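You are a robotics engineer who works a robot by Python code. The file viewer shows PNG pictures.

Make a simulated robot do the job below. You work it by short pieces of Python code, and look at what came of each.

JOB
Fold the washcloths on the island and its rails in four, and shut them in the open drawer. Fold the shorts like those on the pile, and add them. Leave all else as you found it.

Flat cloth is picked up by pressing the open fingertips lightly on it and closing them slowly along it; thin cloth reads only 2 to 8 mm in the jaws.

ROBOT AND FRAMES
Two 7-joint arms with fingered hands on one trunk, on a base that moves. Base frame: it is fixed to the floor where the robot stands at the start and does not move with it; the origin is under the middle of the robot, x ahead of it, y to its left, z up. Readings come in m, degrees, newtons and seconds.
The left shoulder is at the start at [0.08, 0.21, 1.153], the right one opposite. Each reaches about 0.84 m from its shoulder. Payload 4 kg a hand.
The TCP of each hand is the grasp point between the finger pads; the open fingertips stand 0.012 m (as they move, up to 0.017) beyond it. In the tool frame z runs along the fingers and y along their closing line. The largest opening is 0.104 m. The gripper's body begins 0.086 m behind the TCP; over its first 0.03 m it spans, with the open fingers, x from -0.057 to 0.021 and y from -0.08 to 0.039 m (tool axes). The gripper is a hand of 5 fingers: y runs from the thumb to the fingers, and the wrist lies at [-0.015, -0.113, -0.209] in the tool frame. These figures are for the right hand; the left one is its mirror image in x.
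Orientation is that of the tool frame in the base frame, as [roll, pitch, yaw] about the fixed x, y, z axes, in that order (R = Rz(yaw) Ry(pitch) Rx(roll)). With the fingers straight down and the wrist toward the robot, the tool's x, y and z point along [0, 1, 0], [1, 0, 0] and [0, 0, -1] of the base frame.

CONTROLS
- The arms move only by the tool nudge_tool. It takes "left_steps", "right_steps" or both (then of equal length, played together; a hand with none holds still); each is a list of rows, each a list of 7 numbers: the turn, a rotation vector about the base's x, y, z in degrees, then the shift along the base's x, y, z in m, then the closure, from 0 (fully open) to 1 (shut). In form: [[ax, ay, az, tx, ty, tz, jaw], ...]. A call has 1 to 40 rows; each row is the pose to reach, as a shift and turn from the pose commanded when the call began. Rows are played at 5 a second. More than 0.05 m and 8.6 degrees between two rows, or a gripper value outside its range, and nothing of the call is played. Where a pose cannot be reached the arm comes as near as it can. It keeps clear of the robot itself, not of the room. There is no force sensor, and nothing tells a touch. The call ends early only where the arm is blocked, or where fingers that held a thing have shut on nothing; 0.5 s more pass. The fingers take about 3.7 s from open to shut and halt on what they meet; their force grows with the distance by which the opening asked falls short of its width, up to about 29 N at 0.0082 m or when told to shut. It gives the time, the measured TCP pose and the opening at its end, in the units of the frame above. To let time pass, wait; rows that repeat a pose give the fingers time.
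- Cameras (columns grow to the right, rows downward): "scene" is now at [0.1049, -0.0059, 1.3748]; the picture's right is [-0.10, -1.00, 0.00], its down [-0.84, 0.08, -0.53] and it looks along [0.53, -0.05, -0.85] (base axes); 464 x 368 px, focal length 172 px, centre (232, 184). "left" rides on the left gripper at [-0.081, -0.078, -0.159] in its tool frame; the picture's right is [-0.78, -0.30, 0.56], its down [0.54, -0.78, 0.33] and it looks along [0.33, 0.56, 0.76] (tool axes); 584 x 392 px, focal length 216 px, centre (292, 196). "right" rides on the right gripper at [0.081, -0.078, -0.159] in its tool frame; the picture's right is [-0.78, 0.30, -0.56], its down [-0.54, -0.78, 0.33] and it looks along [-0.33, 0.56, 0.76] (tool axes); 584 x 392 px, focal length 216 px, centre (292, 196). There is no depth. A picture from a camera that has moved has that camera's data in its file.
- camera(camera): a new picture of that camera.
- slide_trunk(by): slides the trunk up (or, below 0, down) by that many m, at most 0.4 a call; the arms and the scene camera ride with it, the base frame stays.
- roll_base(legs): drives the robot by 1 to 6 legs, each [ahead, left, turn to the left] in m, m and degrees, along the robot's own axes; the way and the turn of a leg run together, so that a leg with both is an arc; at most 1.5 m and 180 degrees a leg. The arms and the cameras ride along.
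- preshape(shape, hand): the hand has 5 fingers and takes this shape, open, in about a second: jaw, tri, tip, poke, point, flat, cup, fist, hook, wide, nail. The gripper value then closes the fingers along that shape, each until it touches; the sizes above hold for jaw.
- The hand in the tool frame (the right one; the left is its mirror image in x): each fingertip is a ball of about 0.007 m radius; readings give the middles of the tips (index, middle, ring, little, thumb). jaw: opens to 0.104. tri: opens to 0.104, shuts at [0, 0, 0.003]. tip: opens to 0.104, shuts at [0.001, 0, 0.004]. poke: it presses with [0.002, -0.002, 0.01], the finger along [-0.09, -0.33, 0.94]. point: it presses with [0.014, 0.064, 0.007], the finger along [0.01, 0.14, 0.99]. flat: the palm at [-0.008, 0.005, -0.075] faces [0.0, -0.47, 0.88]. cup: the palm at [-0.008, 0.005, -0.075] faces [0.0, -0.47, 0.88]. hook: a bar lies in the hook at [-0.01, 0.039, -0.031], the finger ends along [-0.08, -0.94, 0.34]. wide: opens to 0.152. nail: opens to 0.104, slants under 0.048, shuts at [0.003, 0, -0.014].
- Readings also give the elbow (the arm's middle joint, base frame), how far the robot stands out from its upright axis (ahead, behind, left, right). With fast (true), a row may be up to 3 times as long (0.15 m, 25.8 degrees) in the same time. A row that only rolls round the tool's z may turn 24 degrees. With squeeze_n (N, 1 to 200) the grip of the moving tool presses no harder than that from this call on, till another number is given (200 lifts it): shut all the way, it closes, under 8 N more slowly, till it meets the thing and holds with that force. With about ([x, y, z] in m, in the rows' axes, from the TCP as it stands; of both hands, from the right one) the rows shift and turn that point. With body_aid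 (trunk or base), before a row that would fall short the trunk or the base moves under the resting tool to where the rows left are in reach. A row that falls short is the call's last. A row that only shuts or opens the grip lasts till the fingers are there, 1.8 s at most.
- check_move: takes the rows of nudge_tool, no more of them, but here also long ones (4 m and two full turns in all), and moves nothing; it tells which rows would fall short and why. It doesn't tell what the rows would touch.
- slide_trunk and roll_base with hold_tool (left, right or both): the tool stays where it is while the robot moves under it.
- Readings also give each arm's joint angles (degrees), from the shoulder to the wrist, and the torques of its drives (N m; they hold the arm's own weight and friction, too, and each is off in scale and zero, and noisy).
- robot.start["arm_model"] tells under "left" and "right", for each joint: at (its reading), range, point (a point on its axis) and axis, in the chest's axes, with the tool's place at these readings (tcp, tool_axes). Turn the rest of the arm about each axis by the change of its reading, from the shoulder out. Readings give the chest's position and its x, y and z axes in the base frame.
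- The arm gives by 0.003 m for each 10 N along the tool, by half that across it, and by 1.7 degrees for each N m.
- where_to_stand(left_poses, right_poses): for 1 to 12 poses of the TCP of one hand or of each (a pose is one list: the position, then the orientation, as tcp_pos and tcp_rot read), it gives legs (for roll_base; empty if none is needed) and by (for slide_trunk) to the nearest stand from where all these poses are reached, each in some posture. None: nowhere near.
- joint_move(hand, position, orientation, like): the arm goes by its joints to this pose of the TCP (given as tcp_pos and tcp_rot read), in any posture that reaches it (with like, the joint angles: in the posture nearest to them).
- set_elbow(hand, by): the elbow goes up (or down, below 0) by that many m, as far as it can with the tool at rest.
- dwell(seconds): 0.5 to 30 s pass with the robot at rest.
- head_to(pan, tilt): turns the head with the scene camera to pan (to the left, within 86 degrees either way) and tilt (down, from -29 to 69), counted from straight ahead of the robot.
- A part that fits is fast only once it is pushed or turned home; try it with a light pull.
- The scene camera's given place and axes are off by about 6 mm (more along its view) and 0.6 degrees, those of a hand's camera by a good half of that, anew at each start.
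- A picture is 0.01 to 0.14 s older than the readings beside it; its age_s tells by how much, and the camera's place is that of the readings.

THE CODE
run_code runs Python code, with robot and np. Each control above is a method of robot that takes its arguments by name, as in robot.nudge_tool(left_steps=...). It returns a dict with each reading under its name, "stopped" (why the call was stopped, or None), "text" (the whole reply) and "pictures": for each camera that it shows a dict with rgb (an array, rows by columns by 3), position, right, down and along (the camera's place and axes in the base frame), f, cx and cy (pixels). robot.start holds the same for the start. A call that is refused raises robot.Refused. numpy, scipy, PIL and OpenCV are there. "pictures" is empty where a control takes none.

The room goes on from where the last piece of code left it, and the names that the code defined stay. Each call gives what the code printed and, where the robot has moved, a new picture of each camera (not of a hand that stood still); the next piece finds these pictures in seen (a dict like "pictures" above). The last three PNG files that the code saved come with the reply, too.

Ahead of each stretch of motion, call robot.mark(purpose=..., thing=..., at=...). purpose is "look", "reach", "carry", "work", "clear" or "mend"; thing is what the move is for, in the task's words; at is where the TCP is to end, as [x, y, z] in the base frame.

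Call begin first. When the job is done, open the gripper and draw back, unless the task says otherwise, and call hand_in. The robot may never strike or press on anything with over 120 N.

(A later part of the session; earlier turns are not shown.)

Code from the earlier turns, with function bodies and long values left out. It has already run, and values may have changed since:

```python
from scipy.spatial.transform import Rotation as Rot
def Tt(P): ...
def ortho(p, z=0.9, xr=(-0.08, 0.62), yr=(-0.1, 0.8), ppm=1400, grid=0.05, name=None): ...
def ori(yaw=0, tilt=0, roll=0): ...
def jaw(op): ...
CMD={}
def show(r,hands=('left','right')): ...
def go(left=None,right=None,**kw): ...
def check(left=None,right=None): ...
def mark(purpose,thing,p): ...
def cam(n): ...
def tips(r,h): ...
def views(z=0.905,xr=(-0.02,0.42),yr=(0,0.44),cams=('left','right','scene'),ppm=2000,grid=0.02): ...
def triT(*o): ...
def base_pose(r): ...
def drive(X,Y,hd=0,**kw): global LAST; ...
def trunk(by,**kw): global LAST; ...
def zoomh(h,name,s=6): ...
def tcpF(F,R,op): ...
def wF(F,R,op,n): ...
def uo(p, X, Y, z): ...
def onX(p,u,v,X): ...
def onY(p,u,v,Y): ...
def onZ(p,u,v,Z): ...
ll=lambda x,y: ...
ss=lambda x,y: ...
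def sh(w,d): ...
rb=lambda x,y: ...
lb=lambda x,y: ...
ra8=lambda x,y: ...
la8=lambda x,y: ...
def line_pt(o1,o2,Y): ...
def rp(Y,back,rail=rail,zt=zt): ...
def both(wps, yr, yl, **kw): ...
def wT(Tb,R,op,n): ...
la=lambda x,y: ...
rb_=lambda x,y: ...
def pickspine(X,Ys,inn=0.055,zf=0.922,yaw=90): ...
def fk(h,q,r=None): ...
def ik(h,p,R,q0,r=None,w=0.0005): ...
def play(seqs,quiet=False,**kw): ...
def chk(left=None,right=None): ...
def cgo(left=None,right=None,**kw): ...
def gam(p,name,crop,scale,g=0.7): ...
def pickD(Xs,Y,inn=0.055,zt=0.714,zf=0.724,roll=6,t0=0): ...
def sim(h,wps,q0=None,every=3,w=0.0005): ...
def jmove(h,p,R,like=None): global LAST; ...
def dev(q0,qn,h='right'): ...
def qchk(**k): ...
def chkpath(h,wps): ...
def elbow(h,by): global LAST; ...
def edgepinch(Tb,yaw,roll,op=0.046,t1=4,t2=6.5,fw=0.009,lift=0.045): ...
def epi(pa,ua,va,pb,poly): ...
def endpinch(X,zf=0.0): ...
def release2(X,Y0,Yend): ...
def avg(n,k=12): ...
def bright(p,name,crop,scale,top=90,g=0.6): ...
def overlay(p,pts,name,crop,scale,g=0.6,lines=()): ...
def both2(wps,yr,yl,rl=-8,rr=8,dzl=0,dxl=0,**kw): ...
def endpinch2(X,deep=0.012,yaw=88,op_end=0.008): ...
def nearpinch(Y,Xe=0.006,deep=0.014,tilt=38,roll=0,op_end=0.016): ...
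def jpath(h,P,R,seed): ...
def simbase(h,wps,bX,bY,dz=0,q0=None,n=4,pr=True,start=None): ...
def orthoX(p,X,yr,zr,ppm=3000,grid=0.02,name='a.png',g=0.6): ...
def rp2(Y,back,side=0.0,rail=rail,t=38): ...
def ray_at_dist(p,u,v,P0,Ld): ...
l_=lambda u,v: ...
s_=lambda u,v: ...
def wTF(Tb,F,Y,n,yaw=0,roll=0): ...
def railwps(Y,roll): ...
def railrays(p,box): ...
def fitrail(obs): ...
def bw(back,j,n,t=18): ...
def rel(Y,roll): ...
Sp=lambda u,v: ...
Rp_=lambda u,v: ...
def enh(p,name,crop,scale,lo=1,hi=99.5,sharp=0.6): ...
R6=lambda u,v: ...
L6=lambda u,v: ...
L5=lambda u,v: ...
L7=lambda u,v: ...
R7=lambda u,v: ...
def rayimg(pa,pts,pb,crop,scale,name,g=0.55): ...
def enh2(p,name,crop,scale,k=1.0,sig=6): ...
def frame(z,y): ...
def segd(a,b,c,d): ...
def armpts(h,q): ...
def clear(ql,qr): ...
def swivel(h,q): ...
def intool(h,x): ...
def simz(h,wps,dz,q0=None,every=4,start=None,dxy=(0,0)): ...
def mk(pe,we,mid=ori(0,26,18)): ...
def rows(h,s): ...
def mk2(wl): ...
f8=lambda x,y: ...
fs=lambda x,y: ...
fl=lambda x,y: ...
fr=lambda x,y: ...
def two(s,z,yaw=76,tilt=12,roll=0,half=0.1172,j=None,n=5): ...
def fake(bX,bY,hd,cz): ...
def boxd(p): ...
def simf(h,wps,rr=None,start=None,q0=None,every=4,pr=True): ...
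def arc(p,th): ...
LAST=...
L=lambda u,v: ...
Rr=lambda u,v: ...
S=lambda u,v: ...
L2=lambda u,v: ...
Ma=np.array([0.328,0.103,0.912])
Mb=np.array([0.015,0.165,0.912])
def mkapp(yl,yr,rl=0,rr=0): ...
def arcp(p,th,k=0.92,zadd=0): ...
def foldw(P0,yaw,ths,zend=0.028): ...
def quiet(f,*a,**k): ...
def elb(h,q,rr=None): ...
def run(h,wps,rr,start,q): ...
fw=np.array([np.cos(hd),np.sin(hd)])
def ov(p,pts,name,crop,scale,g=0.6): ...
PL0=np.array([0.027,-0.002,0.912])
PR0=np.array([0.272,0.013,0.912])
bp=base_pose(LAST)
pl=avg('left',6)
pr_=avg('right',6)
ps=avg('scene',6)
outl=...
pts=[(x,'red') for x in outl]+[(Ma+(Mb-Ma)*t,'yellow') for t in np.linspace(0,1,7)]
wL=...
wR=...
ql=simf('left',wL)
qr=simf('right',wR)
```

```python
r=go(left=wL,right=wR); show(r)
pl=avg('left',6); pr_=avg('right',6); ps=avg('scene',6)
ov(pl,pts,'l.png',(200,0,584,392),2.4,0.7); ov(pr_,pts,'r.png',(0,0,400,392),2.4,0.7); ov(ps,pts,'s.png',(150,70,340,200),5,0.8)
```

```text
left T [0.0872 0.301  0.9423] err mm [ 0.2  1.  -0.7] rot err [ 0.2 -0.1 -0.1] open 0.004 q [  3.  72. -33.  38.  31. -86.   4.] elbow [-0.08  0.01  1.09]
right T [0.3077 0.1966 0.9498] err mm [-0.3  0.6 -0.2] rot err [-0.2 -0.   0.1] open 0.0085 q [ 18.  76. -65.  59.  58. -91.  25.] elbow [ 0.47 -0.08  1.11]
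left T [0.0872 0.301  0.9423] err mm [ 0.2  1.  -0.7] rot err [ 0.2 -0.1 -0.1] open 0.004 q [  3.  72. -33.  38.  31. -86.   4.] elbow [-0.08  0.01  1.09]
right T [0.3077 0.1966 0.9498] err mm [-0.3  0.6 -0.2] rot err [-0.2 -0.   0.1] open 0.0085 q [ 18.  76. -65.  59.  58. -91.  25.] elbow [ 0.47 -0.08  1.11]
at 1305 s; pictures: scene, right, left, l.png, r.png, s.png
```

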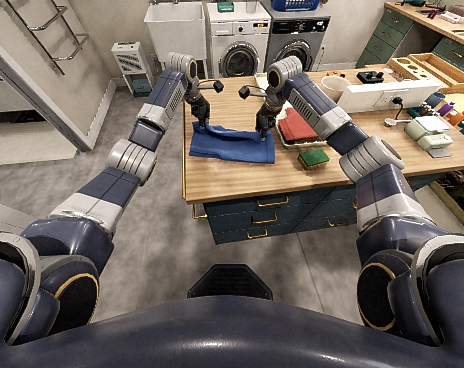

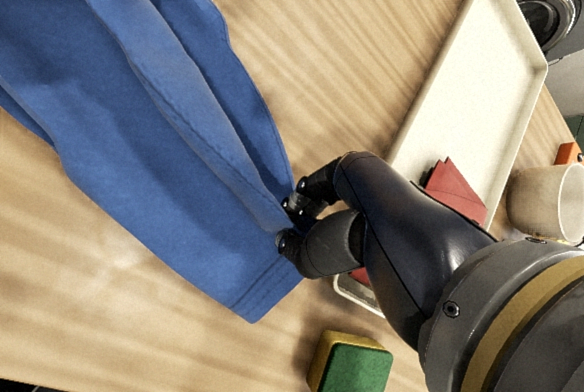

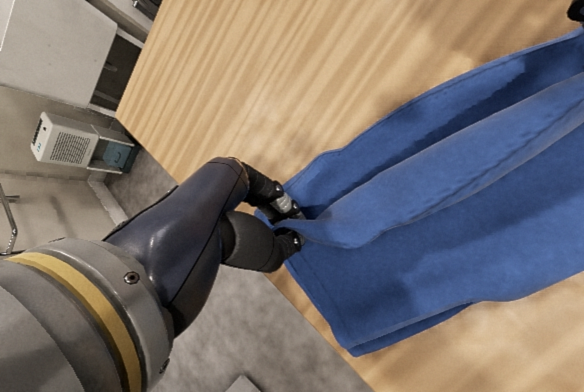

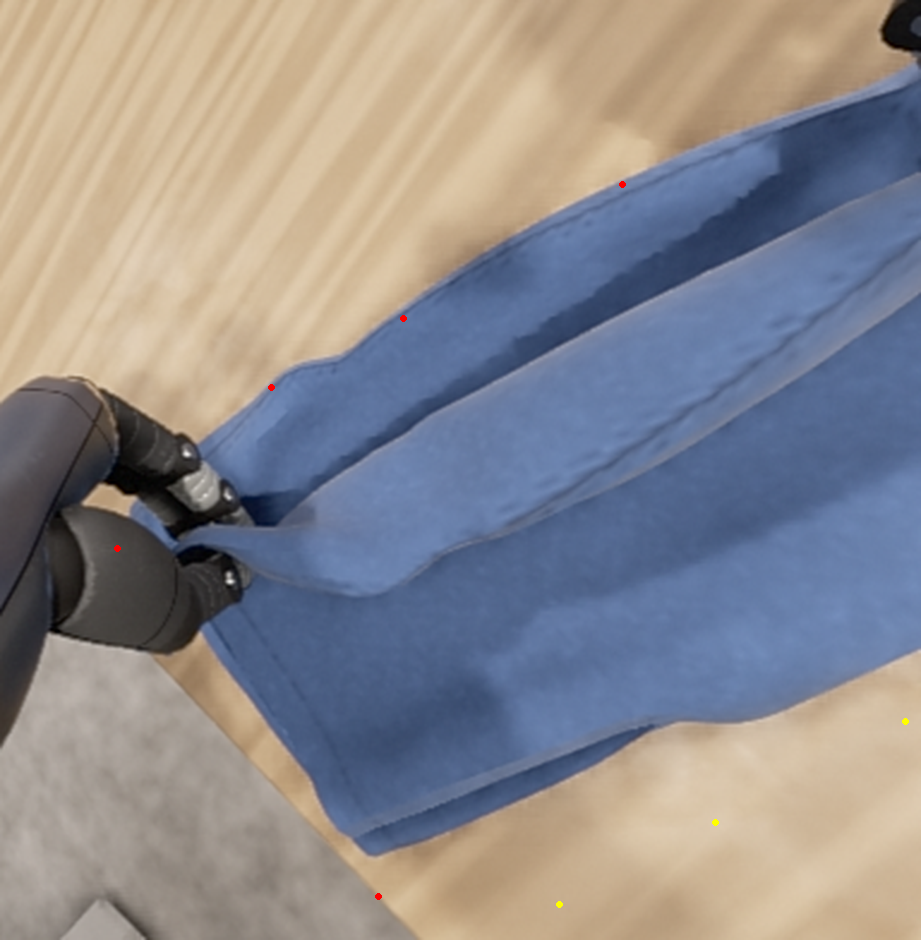

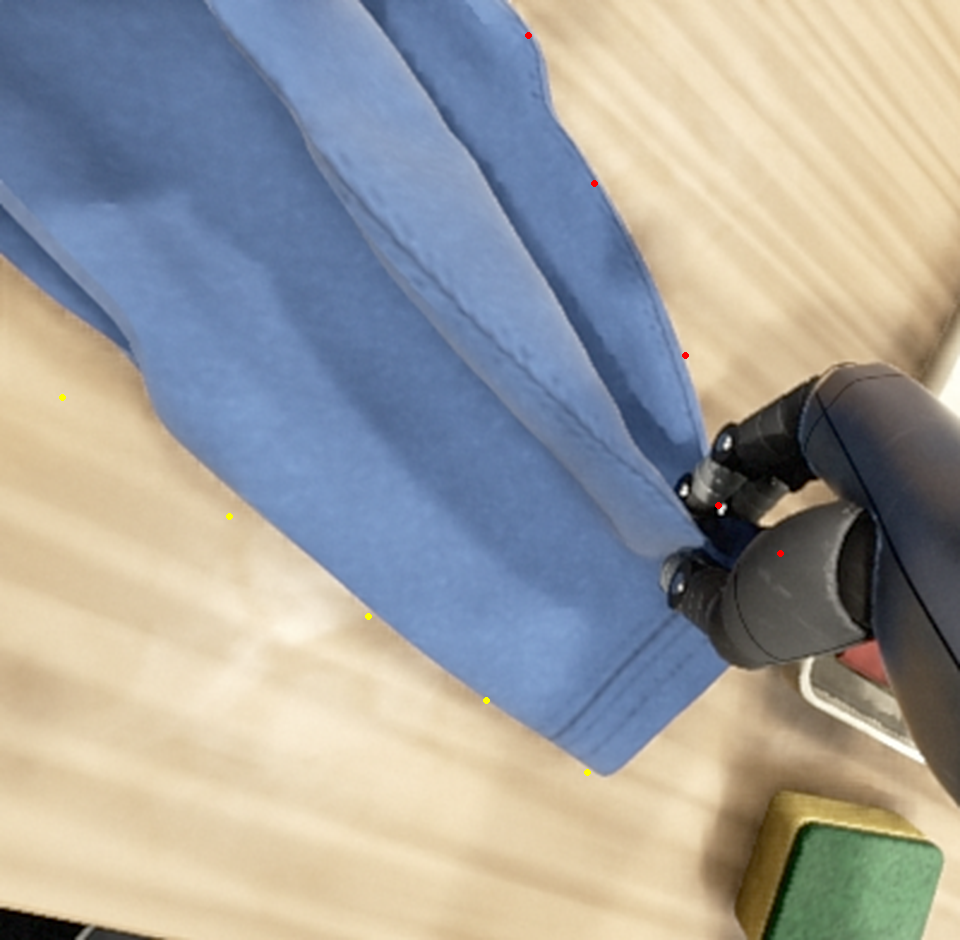

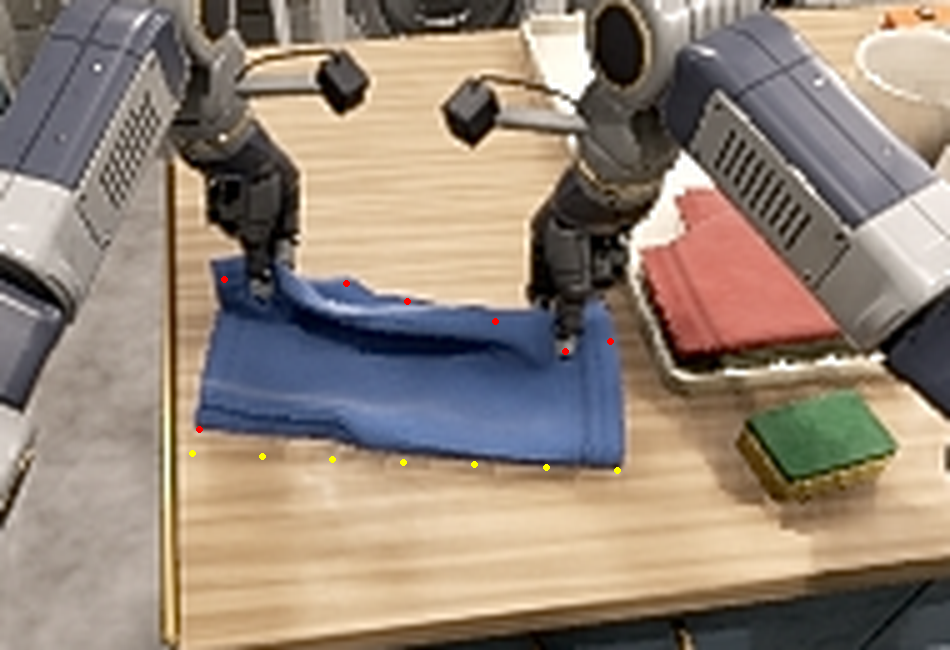

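```python
print(tips(r,'left')[4].round(3),tips(r,'right')[4].round(3))
tl=tips(r,'left')[4]; tr=tips(r,'right')[4]
wL=[wT((tl[0]+0.001,tl[1]+0.003,0.941),ori(68,-16,0),0.018,3),wT((tl[0]+0.005,tl[1]+0.012,0.938),ori(70,-12,-2),0.032,3),wT((0.102,0.325,0.934),ori(72,-6,-5),0.036,3),wT((0.115,0.345,0.934),ori(74,-1,-8),0.036,3),wT((0.118,0.352,0.965),ori(72,3,-8),0.038,3),((0.10,0.335,1.03),ori(64,10,-4),jaw(0.055),4)]
wR=[wT((tr[0]-0.001,tr[1]+0.004,0.950),ori(90,-21,0),0.020,3),wT((tr[0]-0.004,tr[1]+0.015,0.947),ori(90,-16,2),0.034,3),wT((0.296,0.228,0.943),ori(90,-10,5),0.036,3),wT((0.282,0.255,0.938),ori(90,-5,8),0.036,3),wT((0.279,0.264,0.968),ori(92,-1,8),0.038,3),((0.31,0.25,1.035),ori(104,6,4),jaw(0.055),4)]
ql=simf('left',wL[:4]);qr=simf('right',wR[:4]); print(clear(ql,qr).min())
ql=simf('left',wL);qr=simf('right',wR); print(clear(ql,qr).min(),chk(wL,wR))
```

```text
[0.087 0.297 0.942] [0.306 0.19  0.951]
3 [0.1  0.32 0.94] [  2.  73. -33.  35.  31. -80.   4.] 0.0 elb(chest) [ 0.36  0.23 -0.1 ] clr 0.203
7 [0.11 0.34 0.93] [  3.  71. -31.  35.  31. -72.   6.] 0.0 elb(chest) [ 0.35  0.23 -0.11] clr 0.195
11 [0.12 0.37 0.94] [  2.  70. -30.  34.  31. -63.   9.] 0.0 elb(chest) [ 0.35  0.23 -0.12] clr 0.19
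left min arm-to-island 0.19 row 11 ikerr 0.0
3 [0.3  0.22 0.95] [ 17.  75. -65.  58.  56. -86.  26.] 0.0 elb(chest) [ 0.35 -0.31 -0.09] clr 0.222
7 [0.3  0.24 0.94] [ 18.  73. -64.  58.  54. -78.  26.] 0.0 elb(chest) [ 0.34 -0.32 -0.1 ] clr 0.214
11 [0.28 0.28 0.94] [ 16.  71. -62.  55.  52. -68.  27.] 0.0 elb(chest) [ 0.34 -0.31 -0.1 ] clr 0.206
right min arm-to-island 0.206 row 11 ikerr 0.0
0.09
3 [0.1  0.32 0.94] [  2.  73. -33.  35.  31. -80.   4.] 0.0 elb(chest) [ 0.36  0.23 -0.1 ] clr 0.203
7 [0.11 0.34 0.93] [  3.  71. -31.  35.  31. -72.   6.] 0.0 elb(chest) [ 0.35  0.23 -0.11] clr 0.195
11 [0.12 0.37 0.94] [  2.  70. -30.  34.  31. -63.   9.] 0.0 elb(chest) [ 0.35  0.23 -0.12] clr 0.19
15 [0.12 0.37 0.99] [  5.  70. -29.  43.  32. -65.   6.] 0.0 elb(chest) [ 0.35  0.24 -0.12] clr 0.194
18 [0.1  0.34 1.03] [ 11.  65. -30.  62.  33. -73.   3.] 0.0 elb(chest) [ 0.33  0.27 -0.14] clr 0.191
left min arm-to-island 0.19 row 11 ikerr 0.0
3 [0.3  0.22 0.95] [ 17.  75. -65.  58.  56. -86.  26.] 0.0 elb(chest) [ 0.35 -0.31 -0.09] clr 0.222
7 [0.3  0.24 0.94] [ 18.  73. -64.  58.  54. -78.  26.] 0.0 elb(chest) [ 0.34 -0.32 -0.1 ] clr 0.214
11 [0.28 0.28 0.94] [ 16.  71. -62.  55.  52. -68.  27.] 0.0 elb(chest) [ 0.34 -0.31 -0.1 ] clr 0.206
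15 [0.28 0.28 0.99] [ 19.  74. -61.  60.  53. -68.  22.] 0.0 elb(chest) [ 0.34 -0.32 -0.09] clr 0.218
18 [0.31 0.25 1.03] [ 29.  74. -59.  73.  58. -71.  13.] 0.0 elb(chest) [ 0.32 -0.36 -0.09] clr 0.23
right min arm-to-island 0.206 row 11 ikerr 0.0
0.16 True
at 1305 s; pictures: scene
```

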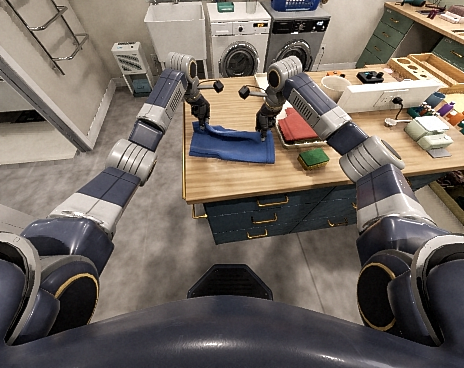

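```python
mark('clear','shorts',(0.2,0.32,0.94))
r=go(left=wL[:4],right=wR[:4]); show(r)
pl=avg('left',6); pr_=avg('right',6); ps=avg('scene',6)
ov(pl,[],'l.png',(200,0,584,392),2.4,0.7); ov(pr_,[],'r.png',(0,0,400,392),2.4,0.7); ov(ps,pts,'s.png',(150,70,340,200),5,0.8)
```

```text
left T [0.1214 0.3697 0.9364] err mm [-0.1  0.5 -0.1] rot err [ 0.1 -0.1 -0.2] open 0.035 q [  2.  70. -29.  35.  30. -64.   9.] elbow [-0.07  0.01  1.07]
right T [0.2828 0.2808 0.9384] err mm [ 0.4  0.7 -0.4] rot err [ 0.  -0.1  0.3] open 0.037 q [ 17.  72. -63.  56.  52. -68.  26.] elbow [ 0.46 -0.08  1.09]
left T [0.1214 0.3697 0.9364] err mm [-0.1  0.5 -0.1] rot err [ 0.1 -0.1 -0.2] open 0.035 q [  2.  70. -29.  35.  30. -64.   9.] elbow [-0.07  0.01  1.07]
right T [0.2828 0.2808 0.9384] err mm [ 0.4  0.7 -0.4] rot err [ 0.  -0.1  0.3] open 0.037 q [ 17.  72. -63.  56.  52. -68.  26.] elbow [ 0.46 -0.08  1.09]
at 1308 s; pictures: scene, right, left, l.png, r.png, s.png
```

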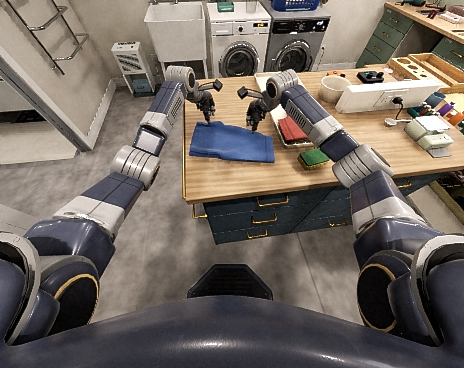

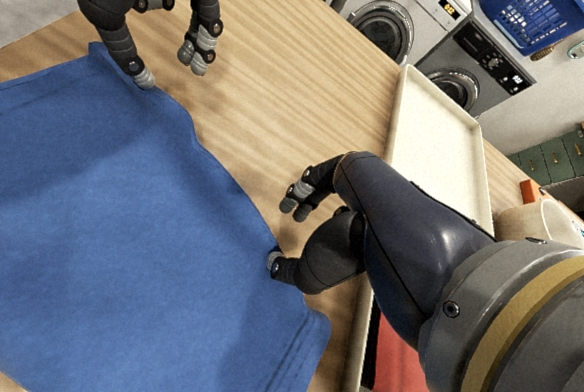

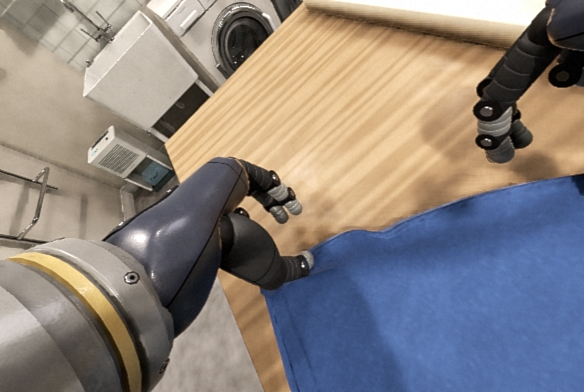

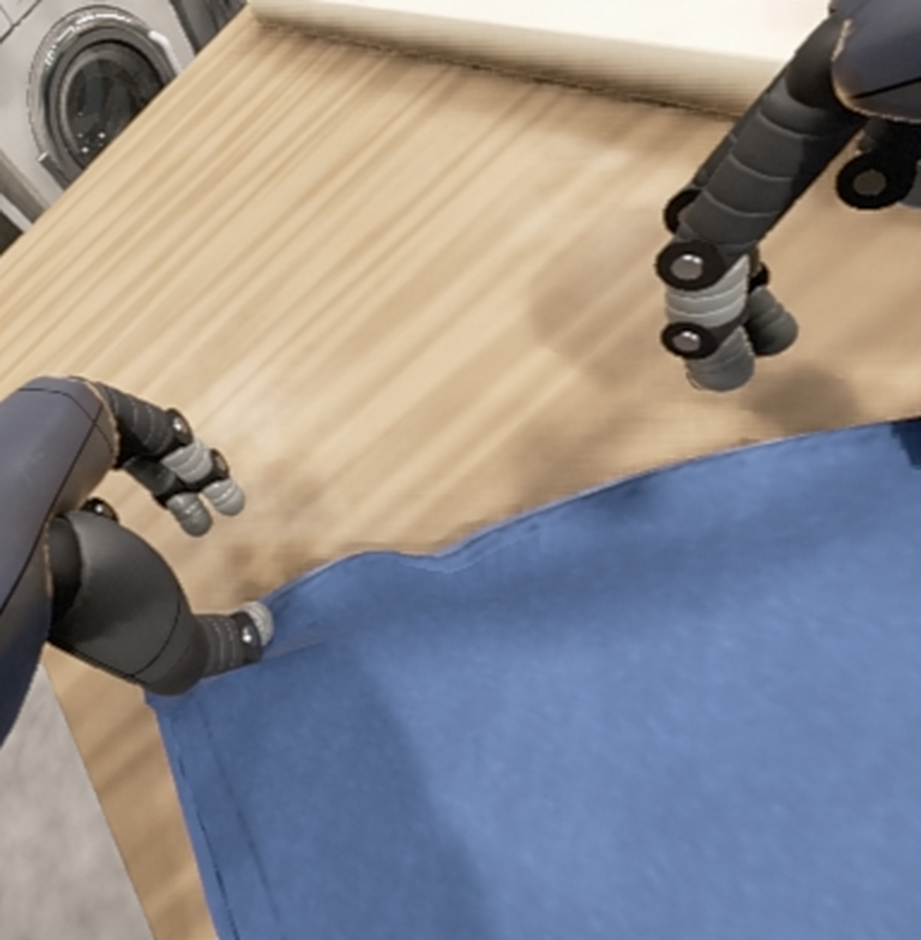

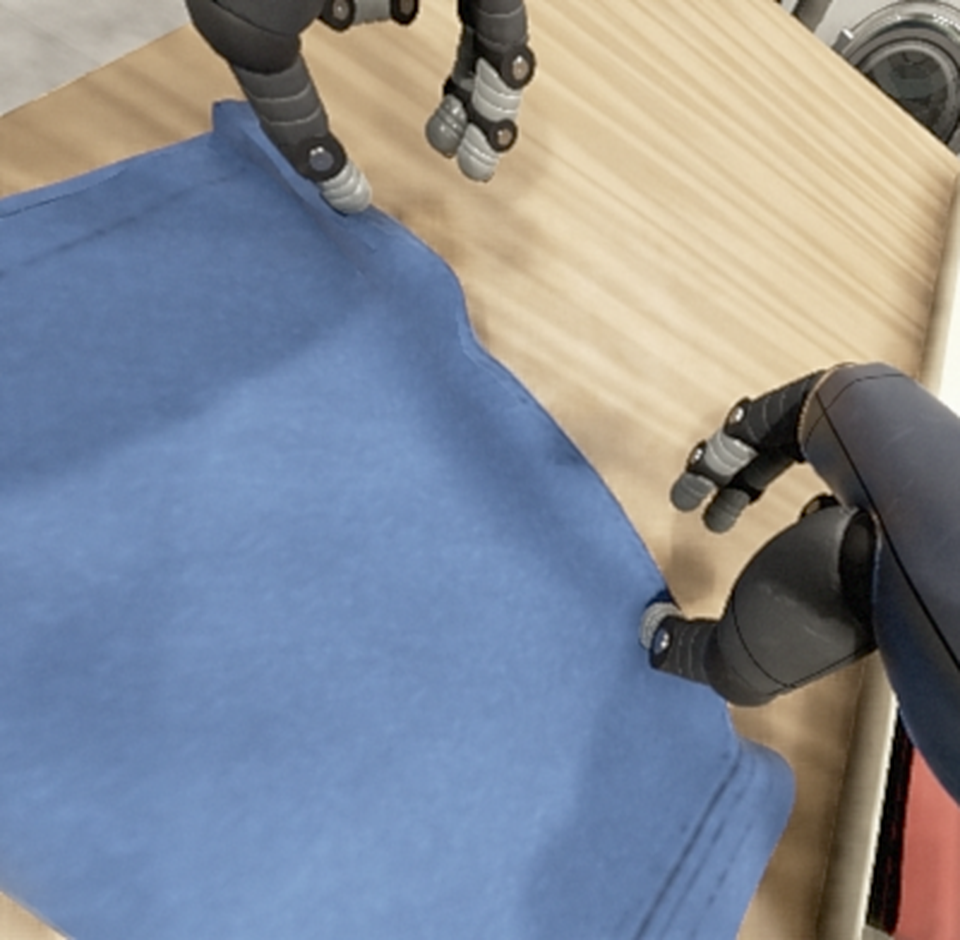

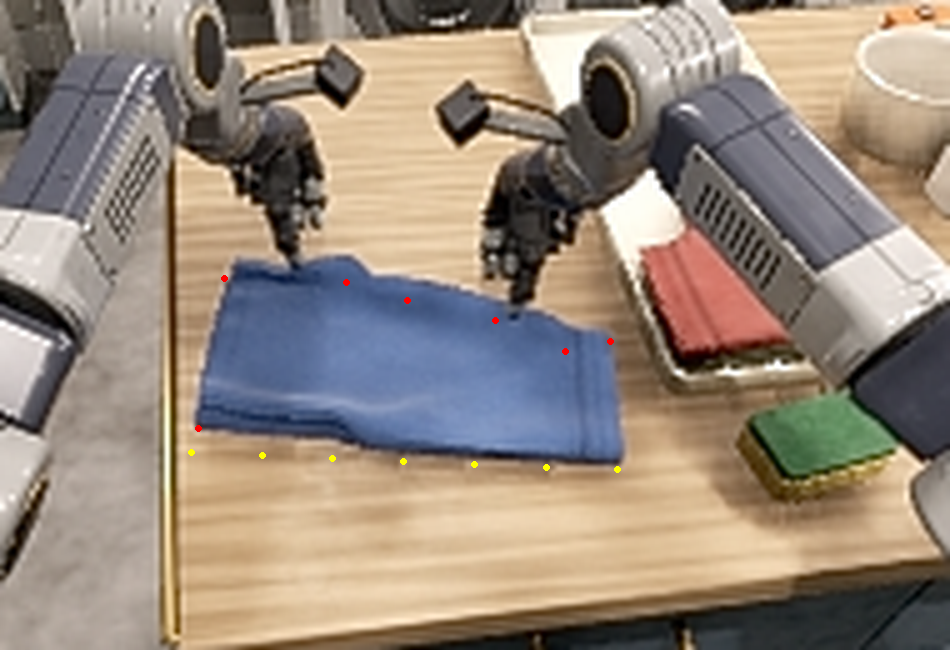

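```python
ortho(ps,z=0.922,xr=(-0.08,0.66),yr=(0.0,0.5),ppm=1300,name='o.png')
def seqA(yw):
    return [((0.03,0.27,0.99),ori(yw,14,0),jaw(0.09),10),((0.033,0.265,0.905),ori(yw,14,0),jaw(0.09),4),((-0.008,0.27,0.9),ori(yw,25,0),jaw(0.07),4),((0.003,0.27,0.915),ori(yw,38,0),1,4),((0.04,0.262,1.0),ori(yw,28,0),1,4),((0.12,0.245,1.03),ori(-8,10,0),1,4),((0.2,0.23,0.95),ori(-11,-15,0),1,5),((0.27,0.215,0.95),ori(-11,-3,0),0.6,4),((0.1,0.24,1.0),ori(-11,15,0),0.3,6),((0.1,0.24,0.92),ori(-11,30,0),0.3,4),((0.15,0.23,1.15),ori(-11,10,0),1,6)]
for st in [(0.102,-0.377,81.7),(0.05,-0.35,65),(-0.02,-0.35,58),(-0.08,-0.34,52),(-0.18,-0.3,50)]:
    for yw in (0,):
        rr,mv=fake(*st,1.195); p0,R0_=mv(CMD['left'][0],CMD['left'][1])
        q,e,c,Q=run('left',seqA(yw),rr,(p0,R0_,0.5),np.array(LAST['left_joint angles']))
        print(st,yw,'err',e,'clr',c); print(Q[[9,13,21,29,34,38,48,54]].round(0)); print([elb('left',Q[i],rr).tolist() for i in (13,21,34,48)])
```

```text
(0.102, -0.377, 81.7) 0 err 0.0 clr 0.174
[[  18.   69.  -19.   38.   70.  -98.  -77.]
 [  18.   62.  -20.   35.   69.  -92.  -85.]
 [  22.   68.   -9.    9.   81.  -98. -107.]
 [   8.   74.  -22.   39.   70.  -99.  -71.]
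 [  -9.   78.  -36.   26.   56.  -91.  -67.]
 [ -13.   77.  -30.   22.   61.  -84.  -68.]
 [  12.   64.  -14.   23.   79.  -97.  -97.]
 [   4.   90.  -21.   31.   73. -105.  -65.]]
[[0.32, 0.3, -0.16], [0.33, 0.31, -0.13], [0.37, 0.18, -0.08], [0.33, 0.27, -0.15]]
(0.05, -0.35, 65) 0 err 0.0 clr 0.146
[[  39.   54.  -19.   68.   70. -103.  -63.]
 [  40.   45.  -22.   65.   67.  -97.  -72.]
 [  44.   43.  -12.   52.   84. -100.  -87.]
 [  28.   61.  -24.   68.   72. -103.  -55.]
 [  13.   66.  -39.   56.   56.  -97.  -50.]
 [   8.   64.  -35.   53.   60.  -88.  -50.]
 [  33.   45.  -18.   58.   81.  -97.  -81.]
 [  23.   78.  -22.   61.   78. -108.  -46.]]
[[0.23, 0.34, -0.22], [0.21, 0.34, -0.23], [0.34, 0.28, -0.13], [0.24, 0.32, -0.23]]
(-0.02, -0.35, 58) 0 err 0.0 clr 0.154
[[  41.   51.  -20.   73.   68. -100.  -57.]
 [  41.   42.  -22.   71.   65.  -93.  -67.]
 [  46.   38.  -12.   61.   83.  -96.  -83.]
 [  30.   60.  -25.   69.   69.  -99.  -50.]
 [  13.   68.  -39.   52.   55.  -94.  -47.]
 [   8.   67.  -35.   48.   59.  -84.  -48.]
 [  35.   42.  -19.   63.   80.  -92.  -77.]
 [  24.   78.  -23.   62.   75. -105.  -42.]]
[[0.21, 0.34, -0.23], [0.19, 0.33, -0.25], [0.34, 0.28, -0.13], [0.23, 0.32, -0.23]]
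(-0.08, -0.34, 52) 0 err 0.0 clr 0.162
[[  42.   49.  -20.   79.   66.  -98.  -52.]
 [  43.   39.  -22.   76.   62.  -91.  -62.]
 [  48.   33.  -12.   69.   82.  -92.  -79.]
 [  31.   59.  -25.   72.   67.  -96.  -46.]
 [  13.   69.  -39.   49.   54.  -92.  -43.]
 [   8.   68.  -35.   44.   58.  -81.  -45.]
 [  37.   39.  -19.   67.   78.  -88.  -73.]
 [  25.   78.  -23.   64.   73. -102.  -38.]]
[[0.2, 0.33, -0.24], [0.17, 0.32, -0.26], [0.34, 0.28, -0.12], [0.21, 0.32, -0.24]]
(-0.18, -0.3, 50) 0 err 0.0 clr 0.174
[[ 34.  47. -24.  84.  60. -90. -41.]
 [ 35.  37. -26.  81.  57. -82. -51.]
 [ 41.  26. -17.  79.  79. -79. -72.]
 [ 22.  61. -28.  71.  63. -88. -37.]
 [ -0.  76. -40.  32.  53. -84. -40.]
 [ -6.  78. -35.  22.  58. -71. -45.]
 [ 28.  37. -22.  71.  75. -76. -66.]
 [ 16.  80. -26.  60.  68. -94. -32.]]
[[0.21, 0.31, -0.25], [0.16, 0.29, -0.28], [0.37, 0.22, -0.09], [0.22, 0.29, -0.25]]
at 1308 s; pictures: o.png
```

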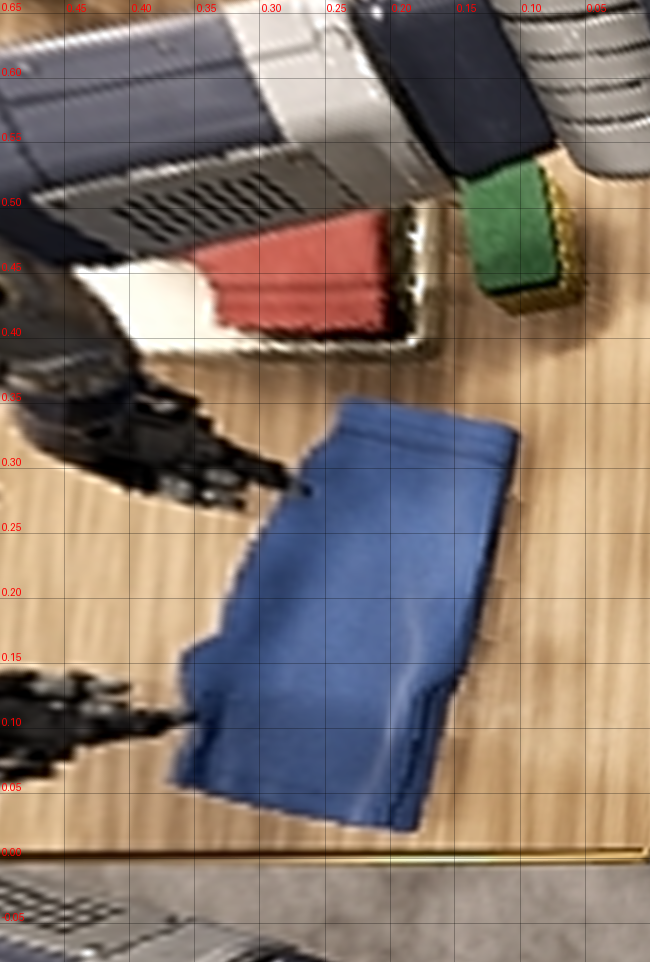

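```python
ST=(0.0,-0.35,60)
bp=base_pose(LAST)
def pre(p,R,st):
    Rz_=Rot.from_euler('z',bp[2]-st[2],degrees=True); return Rz_.apply(np.array(p)-[st[0],st[1],0])+[bp[0],bp[1],0],Rz_*R
pL,RLp=pre((0.035,0.262,1.02),ori(-4,14,0),ST); print(pL)
def body(a,l,z,st=None):
    st=base_pose(LAST) if st is None else st; h_=np.radians(st[2]); return np.array([st[0]+a*np.cos(h_)-l*np.sin(h_),st[1]+a*np.sin(h_)+l*np.cos(h_),z])
wL2=[wT((0.117,0.352,0.968),ori(70,3,-7),0.04,3),((0.04,0.31,1.02),ori(48,9,-2),jaw(0.065),6),(pL,RLp,jaw(0.092),7)]
wR2=[wT((0.28,0.263,0.972),ori(92,-1,7),0.038,3),((0.36,0.2,1.07),ori(102,10,3),jaw(0.05),6),(body(0.5,-0.24,1.13),ori(bp[2]+35,22,0),jaw(0.06),7)]
ql=simf('left',wL2);qr=simf('right',wR2); print(clear(ql,qr).min(),chk(wL2,wR2))
```

```text
[-0.0923  0.205   1.02  ]
3 [0.12 0.37 0.98] [  4.  72. -28.  38.  34. -64.  -0.] 0.0 elb(chest) [ 0.36  0.24 -0.11] clr 0.2
7 [0.06 0.32 1.02] [ 16.  64. -26.  61.  44. -77. -17.] 0.0 elb(chest) [ 0.33  0.29 -0.15] clr 0.201
11 [-0.03  0.26  1.02] [ 30.  56. -22.  73.  59. -91. -38.] 0.0 elb(chest) [ 0.28  0.34 -0.18] clr 0.225
15 [-0.09  0.2   1.02] [  39.   56.  -18.   71.   71. -105.  -58.] 0.0 elb(chest) [ 0.26  0.36 -0.18] clr 0.254
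left min arm-to-island 0.19 row 0 ikerr 0.0
3 [0.28 0.28 0.99] [ 19.  74. -62.  61.  52. -68.  25.] 0.0 elb(chest) [ 0.34 -0.32 -0.09] clr 0.22
7 [0.35 0.22 1.06] [ 37.  73. -58.  84.  58. -74.  17.] 0.0 elb(chest) [ 0.29 -0.4  -0.1 ] clr 0.242
11 [0.39 0.14 1.1 ] [ 53.  70. -51. 100.  68. -78.   6.] 0.0 elb(chest) [ 0.23 -0.44 -0.11] clr 0.275
15 [0.41 0.08 1.13] [ 63.  65. -44. 107.  80. -80.  -7.] 0.0 elb(chest) [ 0.18 -0.45 -0.14] clr 0.298
right min arm-to-island 0.207 row 0 ikerr 0.0
0.42 True
at 1308 s; pictures: scene
```

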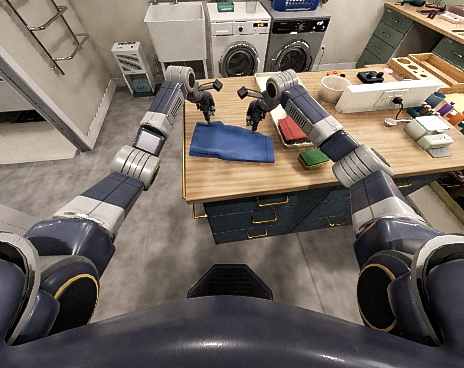

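```python
mark('reach','shorts',(0.035,0.262,0.91))
r=go(left=wL2,right=wR2); drive(*ST); show(LAST)
pl=avg('left',6); pr_=avg('right',6); ps=avg('scene',8)
ortho(ps,z=0.922,xr=(-0.08,0.66),yr=(0.0,0.5),ppm=1300,name='o.png');ortho(pl,z=0.918,xr=(-0.08,0.45),yr=(0.0,0.45),ppm=1600,name='ol.png');ortho(pr_,z=0.918,xr=(-0.08,0.45),yr=(0.0,0.45),ppm=1600,name='or.png')
```

```text
left T [-0.0916  0.2056  1.0196] err mm [ 0.6  0.6 -0.4] rot err [-0.   0.1 -0.1] open 0.0922 q [  40.   56.  -20.   72.   72. -104.  -57.] elbow [-0.22 -0.07  1.01]
right T [0.4109 0.0842 1.1301] err mm [-0.2  0.7  0.1] rot err [0.1 0.  0. ] open 0.0583 q [ 64.  65. -45. 107.  81. -79.  -7.] elbow [ 0.58 -0.26  1.06]
base [-0.    -0.348 59.6  ] None
left T [0.0389 0.2634 1.0193] err mm [0. 0. 0.] rot err [0. 0. 0.] open 0.0922 q [  40.   56.  -20.   72.   72. -104.  -58.] elbow [-0.19  0.06  1.01]
right T [ 0.4591 -0.0386  1.1301] err mm [0. 0. 0.] rot err [0. 0. 0.] open 0.0583 q [ 64.  65. -45. 107.  81. -79.  -7.] elbow [ 0.48 -0.42  1.06]
at 1314 s; pictures: scene, right, left, o.png, ol.png, or.png
```

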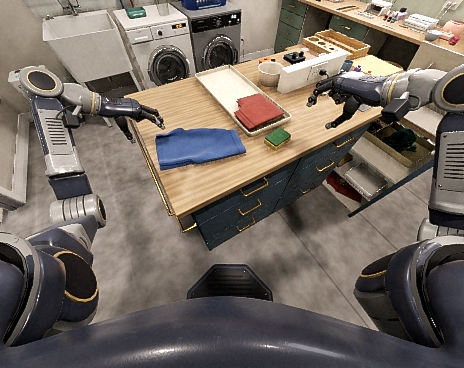

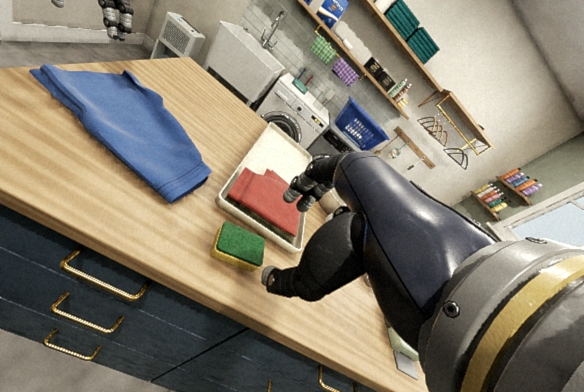

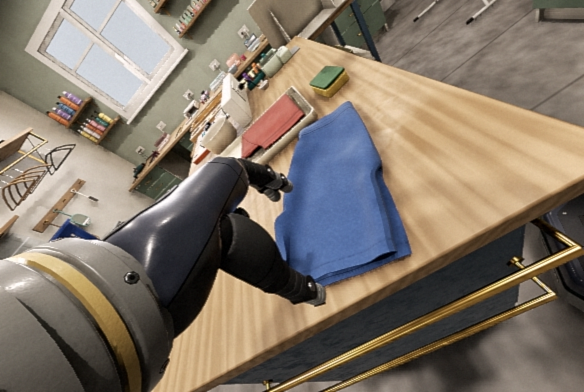

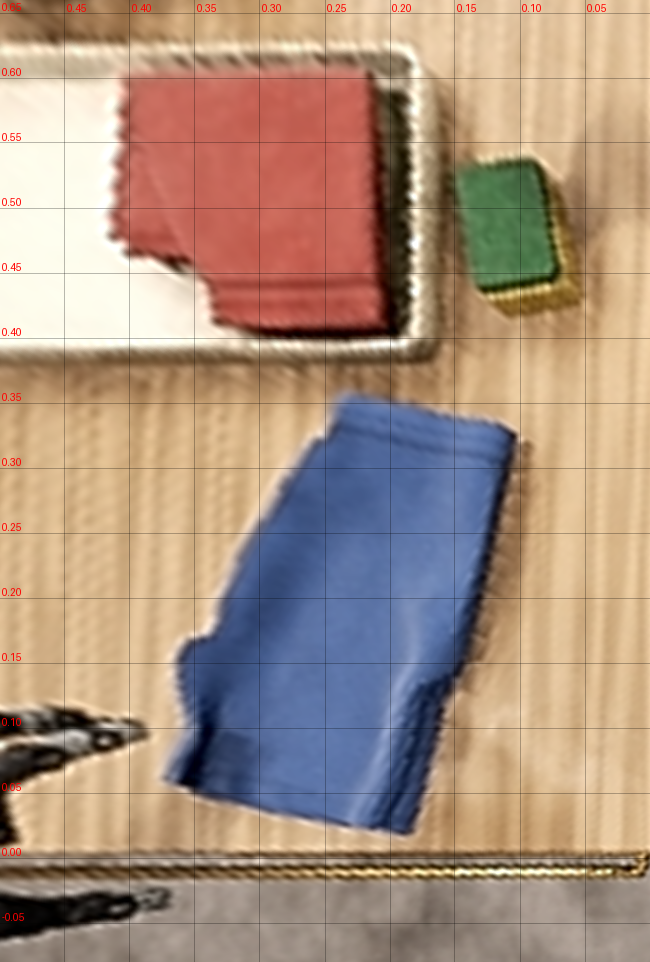

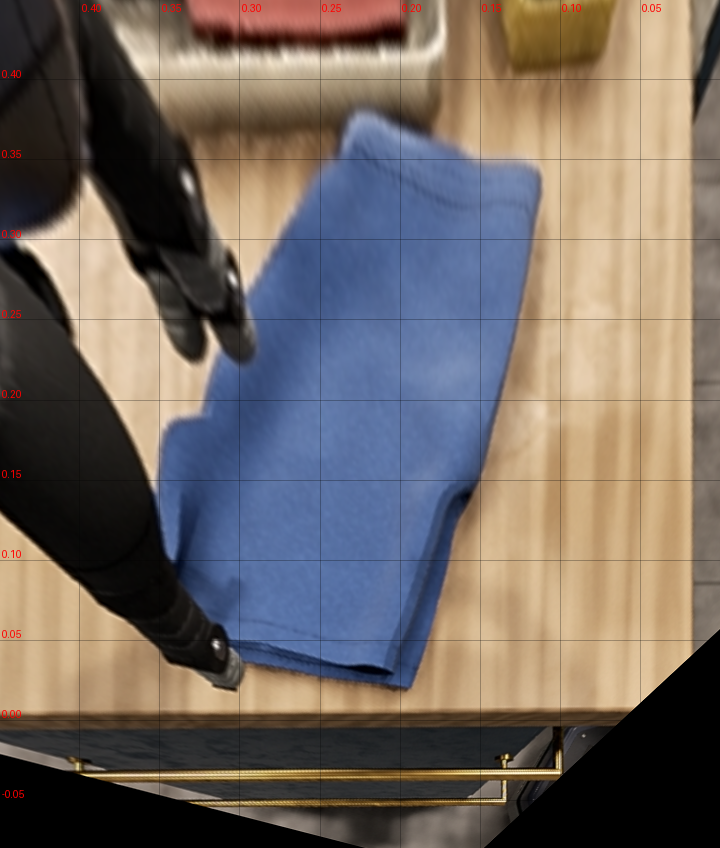

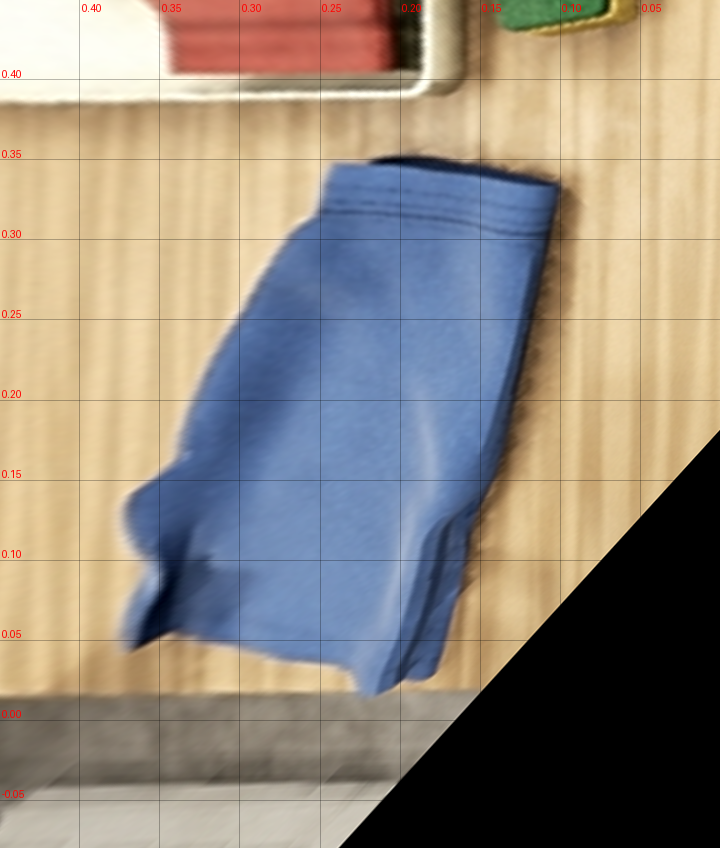

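```python
gam(pl,'l.png',(240,80,460,320),4,0.7); gam(pr_,'r.png',(10,40,240,220),4.3,0.7); gam(ps,'s.png',(135,100,265,185),7.5,0.8)
```

```text
at 1314 s; pictures: l.png, r.png, s.png
```

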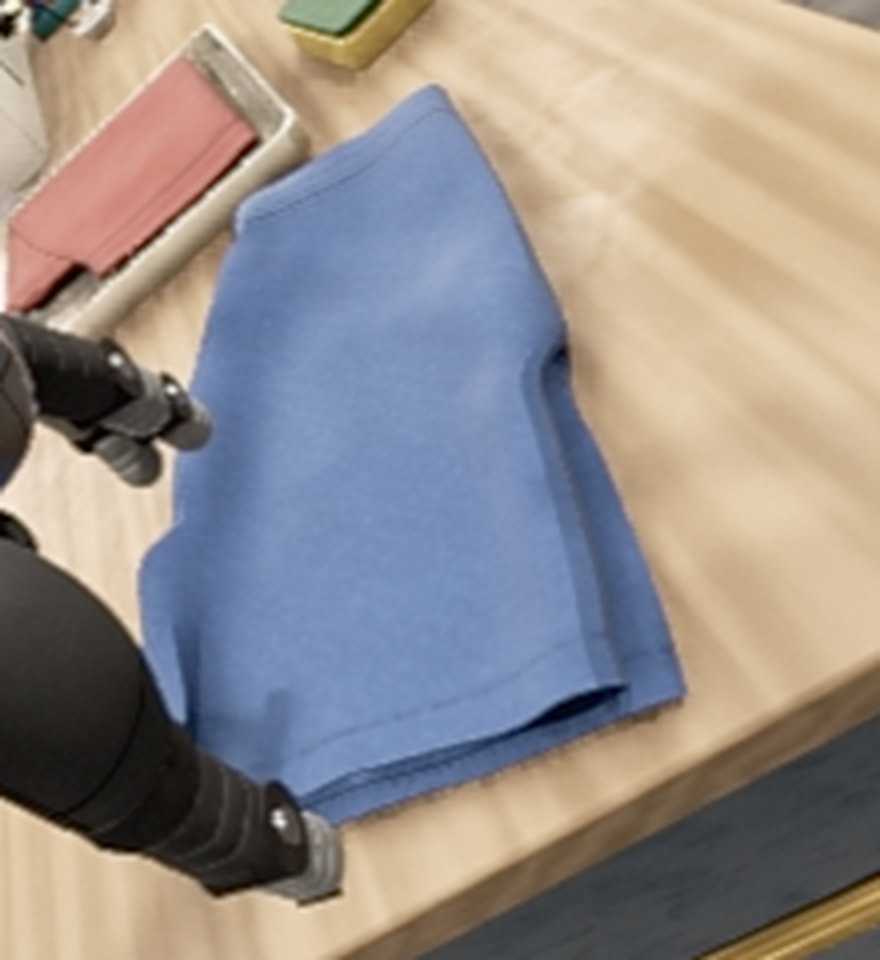

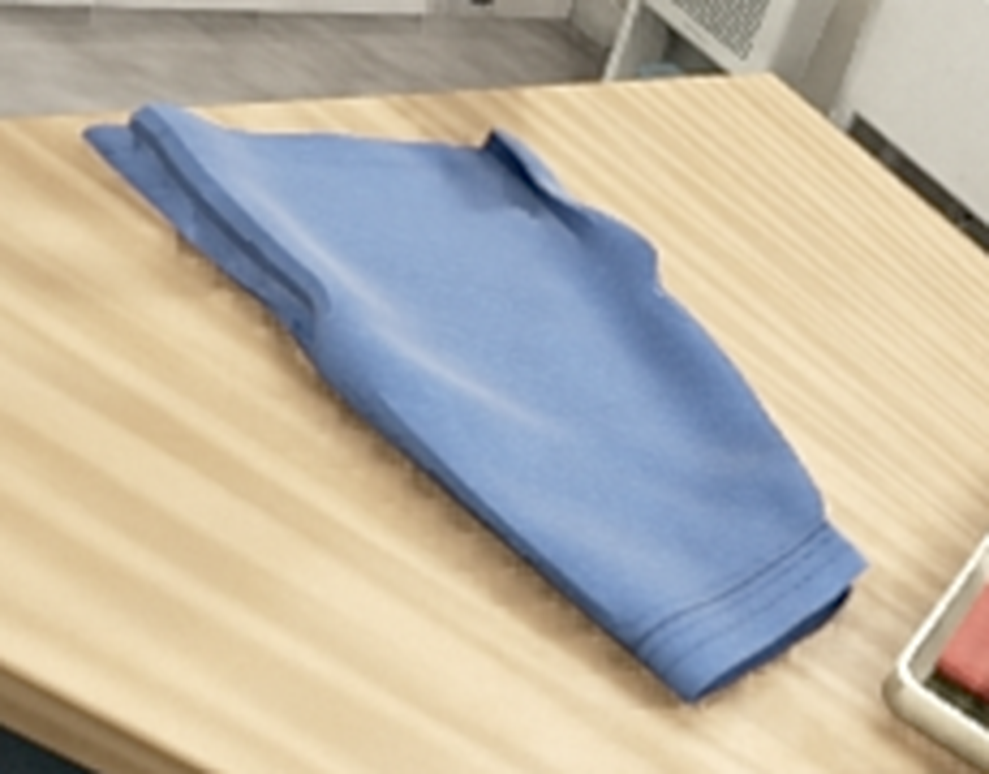

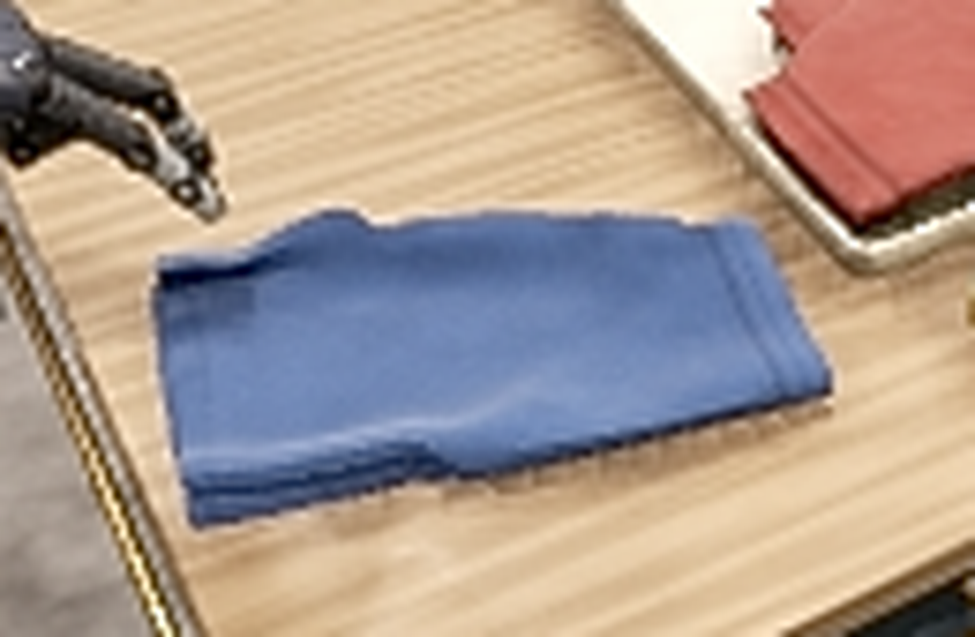

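```python
L=lambda u,v:(pl,240+u/4,80+v/4); Rr=lambda u,v:(pr_,10+u/4.3,40+v/4.3); S=lambda u,v:(ps,135+u/7.5,100+v/7.5)
print('curl',triT(Rr(495,130),S(158,258)))
print('bump',triT(Rr(655,250),L(148,552)), triT(Rr(660,293),L(178,522)))
print('inner bottom',triT(Rr(84,133),L(687,692)),'inner top',triT(Rr(132,122),L(625,687)))
print('crotch',triT(Rr(313,345),L(567,348)))
print('band fold',triT(Rr(695,702),L(438,86)),'band outer',triT(Rr(866,565),L(238,207)))
for o in [L(370,955),L(600,822),L(875,655)]: print('edge',onZ(*o,0.9).round(3))
for o in [L(345,822),L(500,770),L(685,693)]: print('bottom hem',onZ(*o,0.903).round(3))
for o in [L(345,795),L(500,738)]: print('top hem',onZ(*o,0.911).round(3))
```

```text
curl (array([0.058, 0.35 , 0.935]), [0.0053, 0.0053])
bump (array([0.159, 0.325, 0.943]), [0.0007, 0.0007]) (array([0.175, 0.314, 0.932]), [0.0004, 0.0004])
inner bottom (array([0.021, 0.191, 0.911]), [0.0032, 0.0032]) inner top (array([0.026, 0.202, 0.92 ]), [0.0031, 0.0031])
crotch (array([0.139, 0.154, 0.918]), [0.0018, 0.0018])
band fold (array([0.336, 0.109, 0.916]), [0.0039, 0.0039]) band outer (array([0.349, 0.225, 0.932]), [0.0019, 0.0019])
edge [0.007 0.308 0.9  ]
edge [0.009 0.231 0.9  ]
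edge [0.014 0.152 0.9  ]
bottom hem [0.043 0.3   0.903]
bottom hem [0.033 0.248 0.903]
bottom hem [0.027 0.194 0.903]
top hem [0.047 0.294 0.911]
top hem [0.038 0.242 0.911]
at 1314 s; pictures: none, as the robot has not moved
```

```python
def wTF3(Tb,F,n,roll=0):
    Tb=np.array(Tb,float);F=np.array(F,float);d=F-Tb; yaw=np.degrees(np.arctan2(d[1],d[0])); t=np.degrees(np.arctan2(d[2],np.hypot(d[0],d[1]))); op=np.linalg.norm(d)-0.015
    R=ori(yaw,t,roll); return ((F+Tb)/2-R.apply([0,0,0.0035]),R,jaw(op),n)
yl=lambda X:0.274-0.09*(X-0.0)
P=lambda X,z:(X,yl(X),z)
w=[wTF3(P(-0.022,0.91),P(0.085,0.939),6),wTF3(P(-0.022,0.888),P(0.085,0.917),5)]
simf('left',w); r=cgo(left=w); show(r,('left',)); print(tips(r,'left').round(4)[[0,1,4]])
pl=avg('left',6); gam(pl,'l.png',(220,80,520,380),3.2,0.7)
```

```text
3 [0.03 0.27 0.96] [  41.   50.  -22.   67.   71. -100.  -67.] 0.0 elb(chest) [ 0.24  0.36 -0.21] clr 0.208
7 [0.03 0.27 0.92] [ 41.  47. -22.  64.  69. -97. -73.] 0.0 elb(chest) [ 0.23  0.35 -0.22] clr 0.202
10 [0.03 0.27 0.91] [ 41.  46. -23.  63.  69. -96. -74.] 0.0 elb(chest) [ 0.23  0.35 -0.22] clr 0.2
left min arm-to-island 0.2 row 10 ikerr 0.0
left T [0.031  0.2714 0.9058] err mm [ 0.4  0.1 -0.1] rot err [-0.2  0.   0.1] open 0.097 q [ 41.  46. -22.  64.  68. -97. -74.] elbow [-0.19  0.02  0.97]
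left T [0.031  0.2714 0.9058] err mm [ 0.4  0.1 -0.1] rot err [-0.2  0.   0.1] open 0.097 q [ 41.  46. -22.  64.  68. -97. -74.] elbow [-0.19  0.02  0.97]
[[ 0.0837  0.2582  0.9163]
 [ 0.0851  0.2747  0.9161]
 [-0.0223  0.276   0.8886]]
at 1316 s; pictures: scene, left, l.png
```

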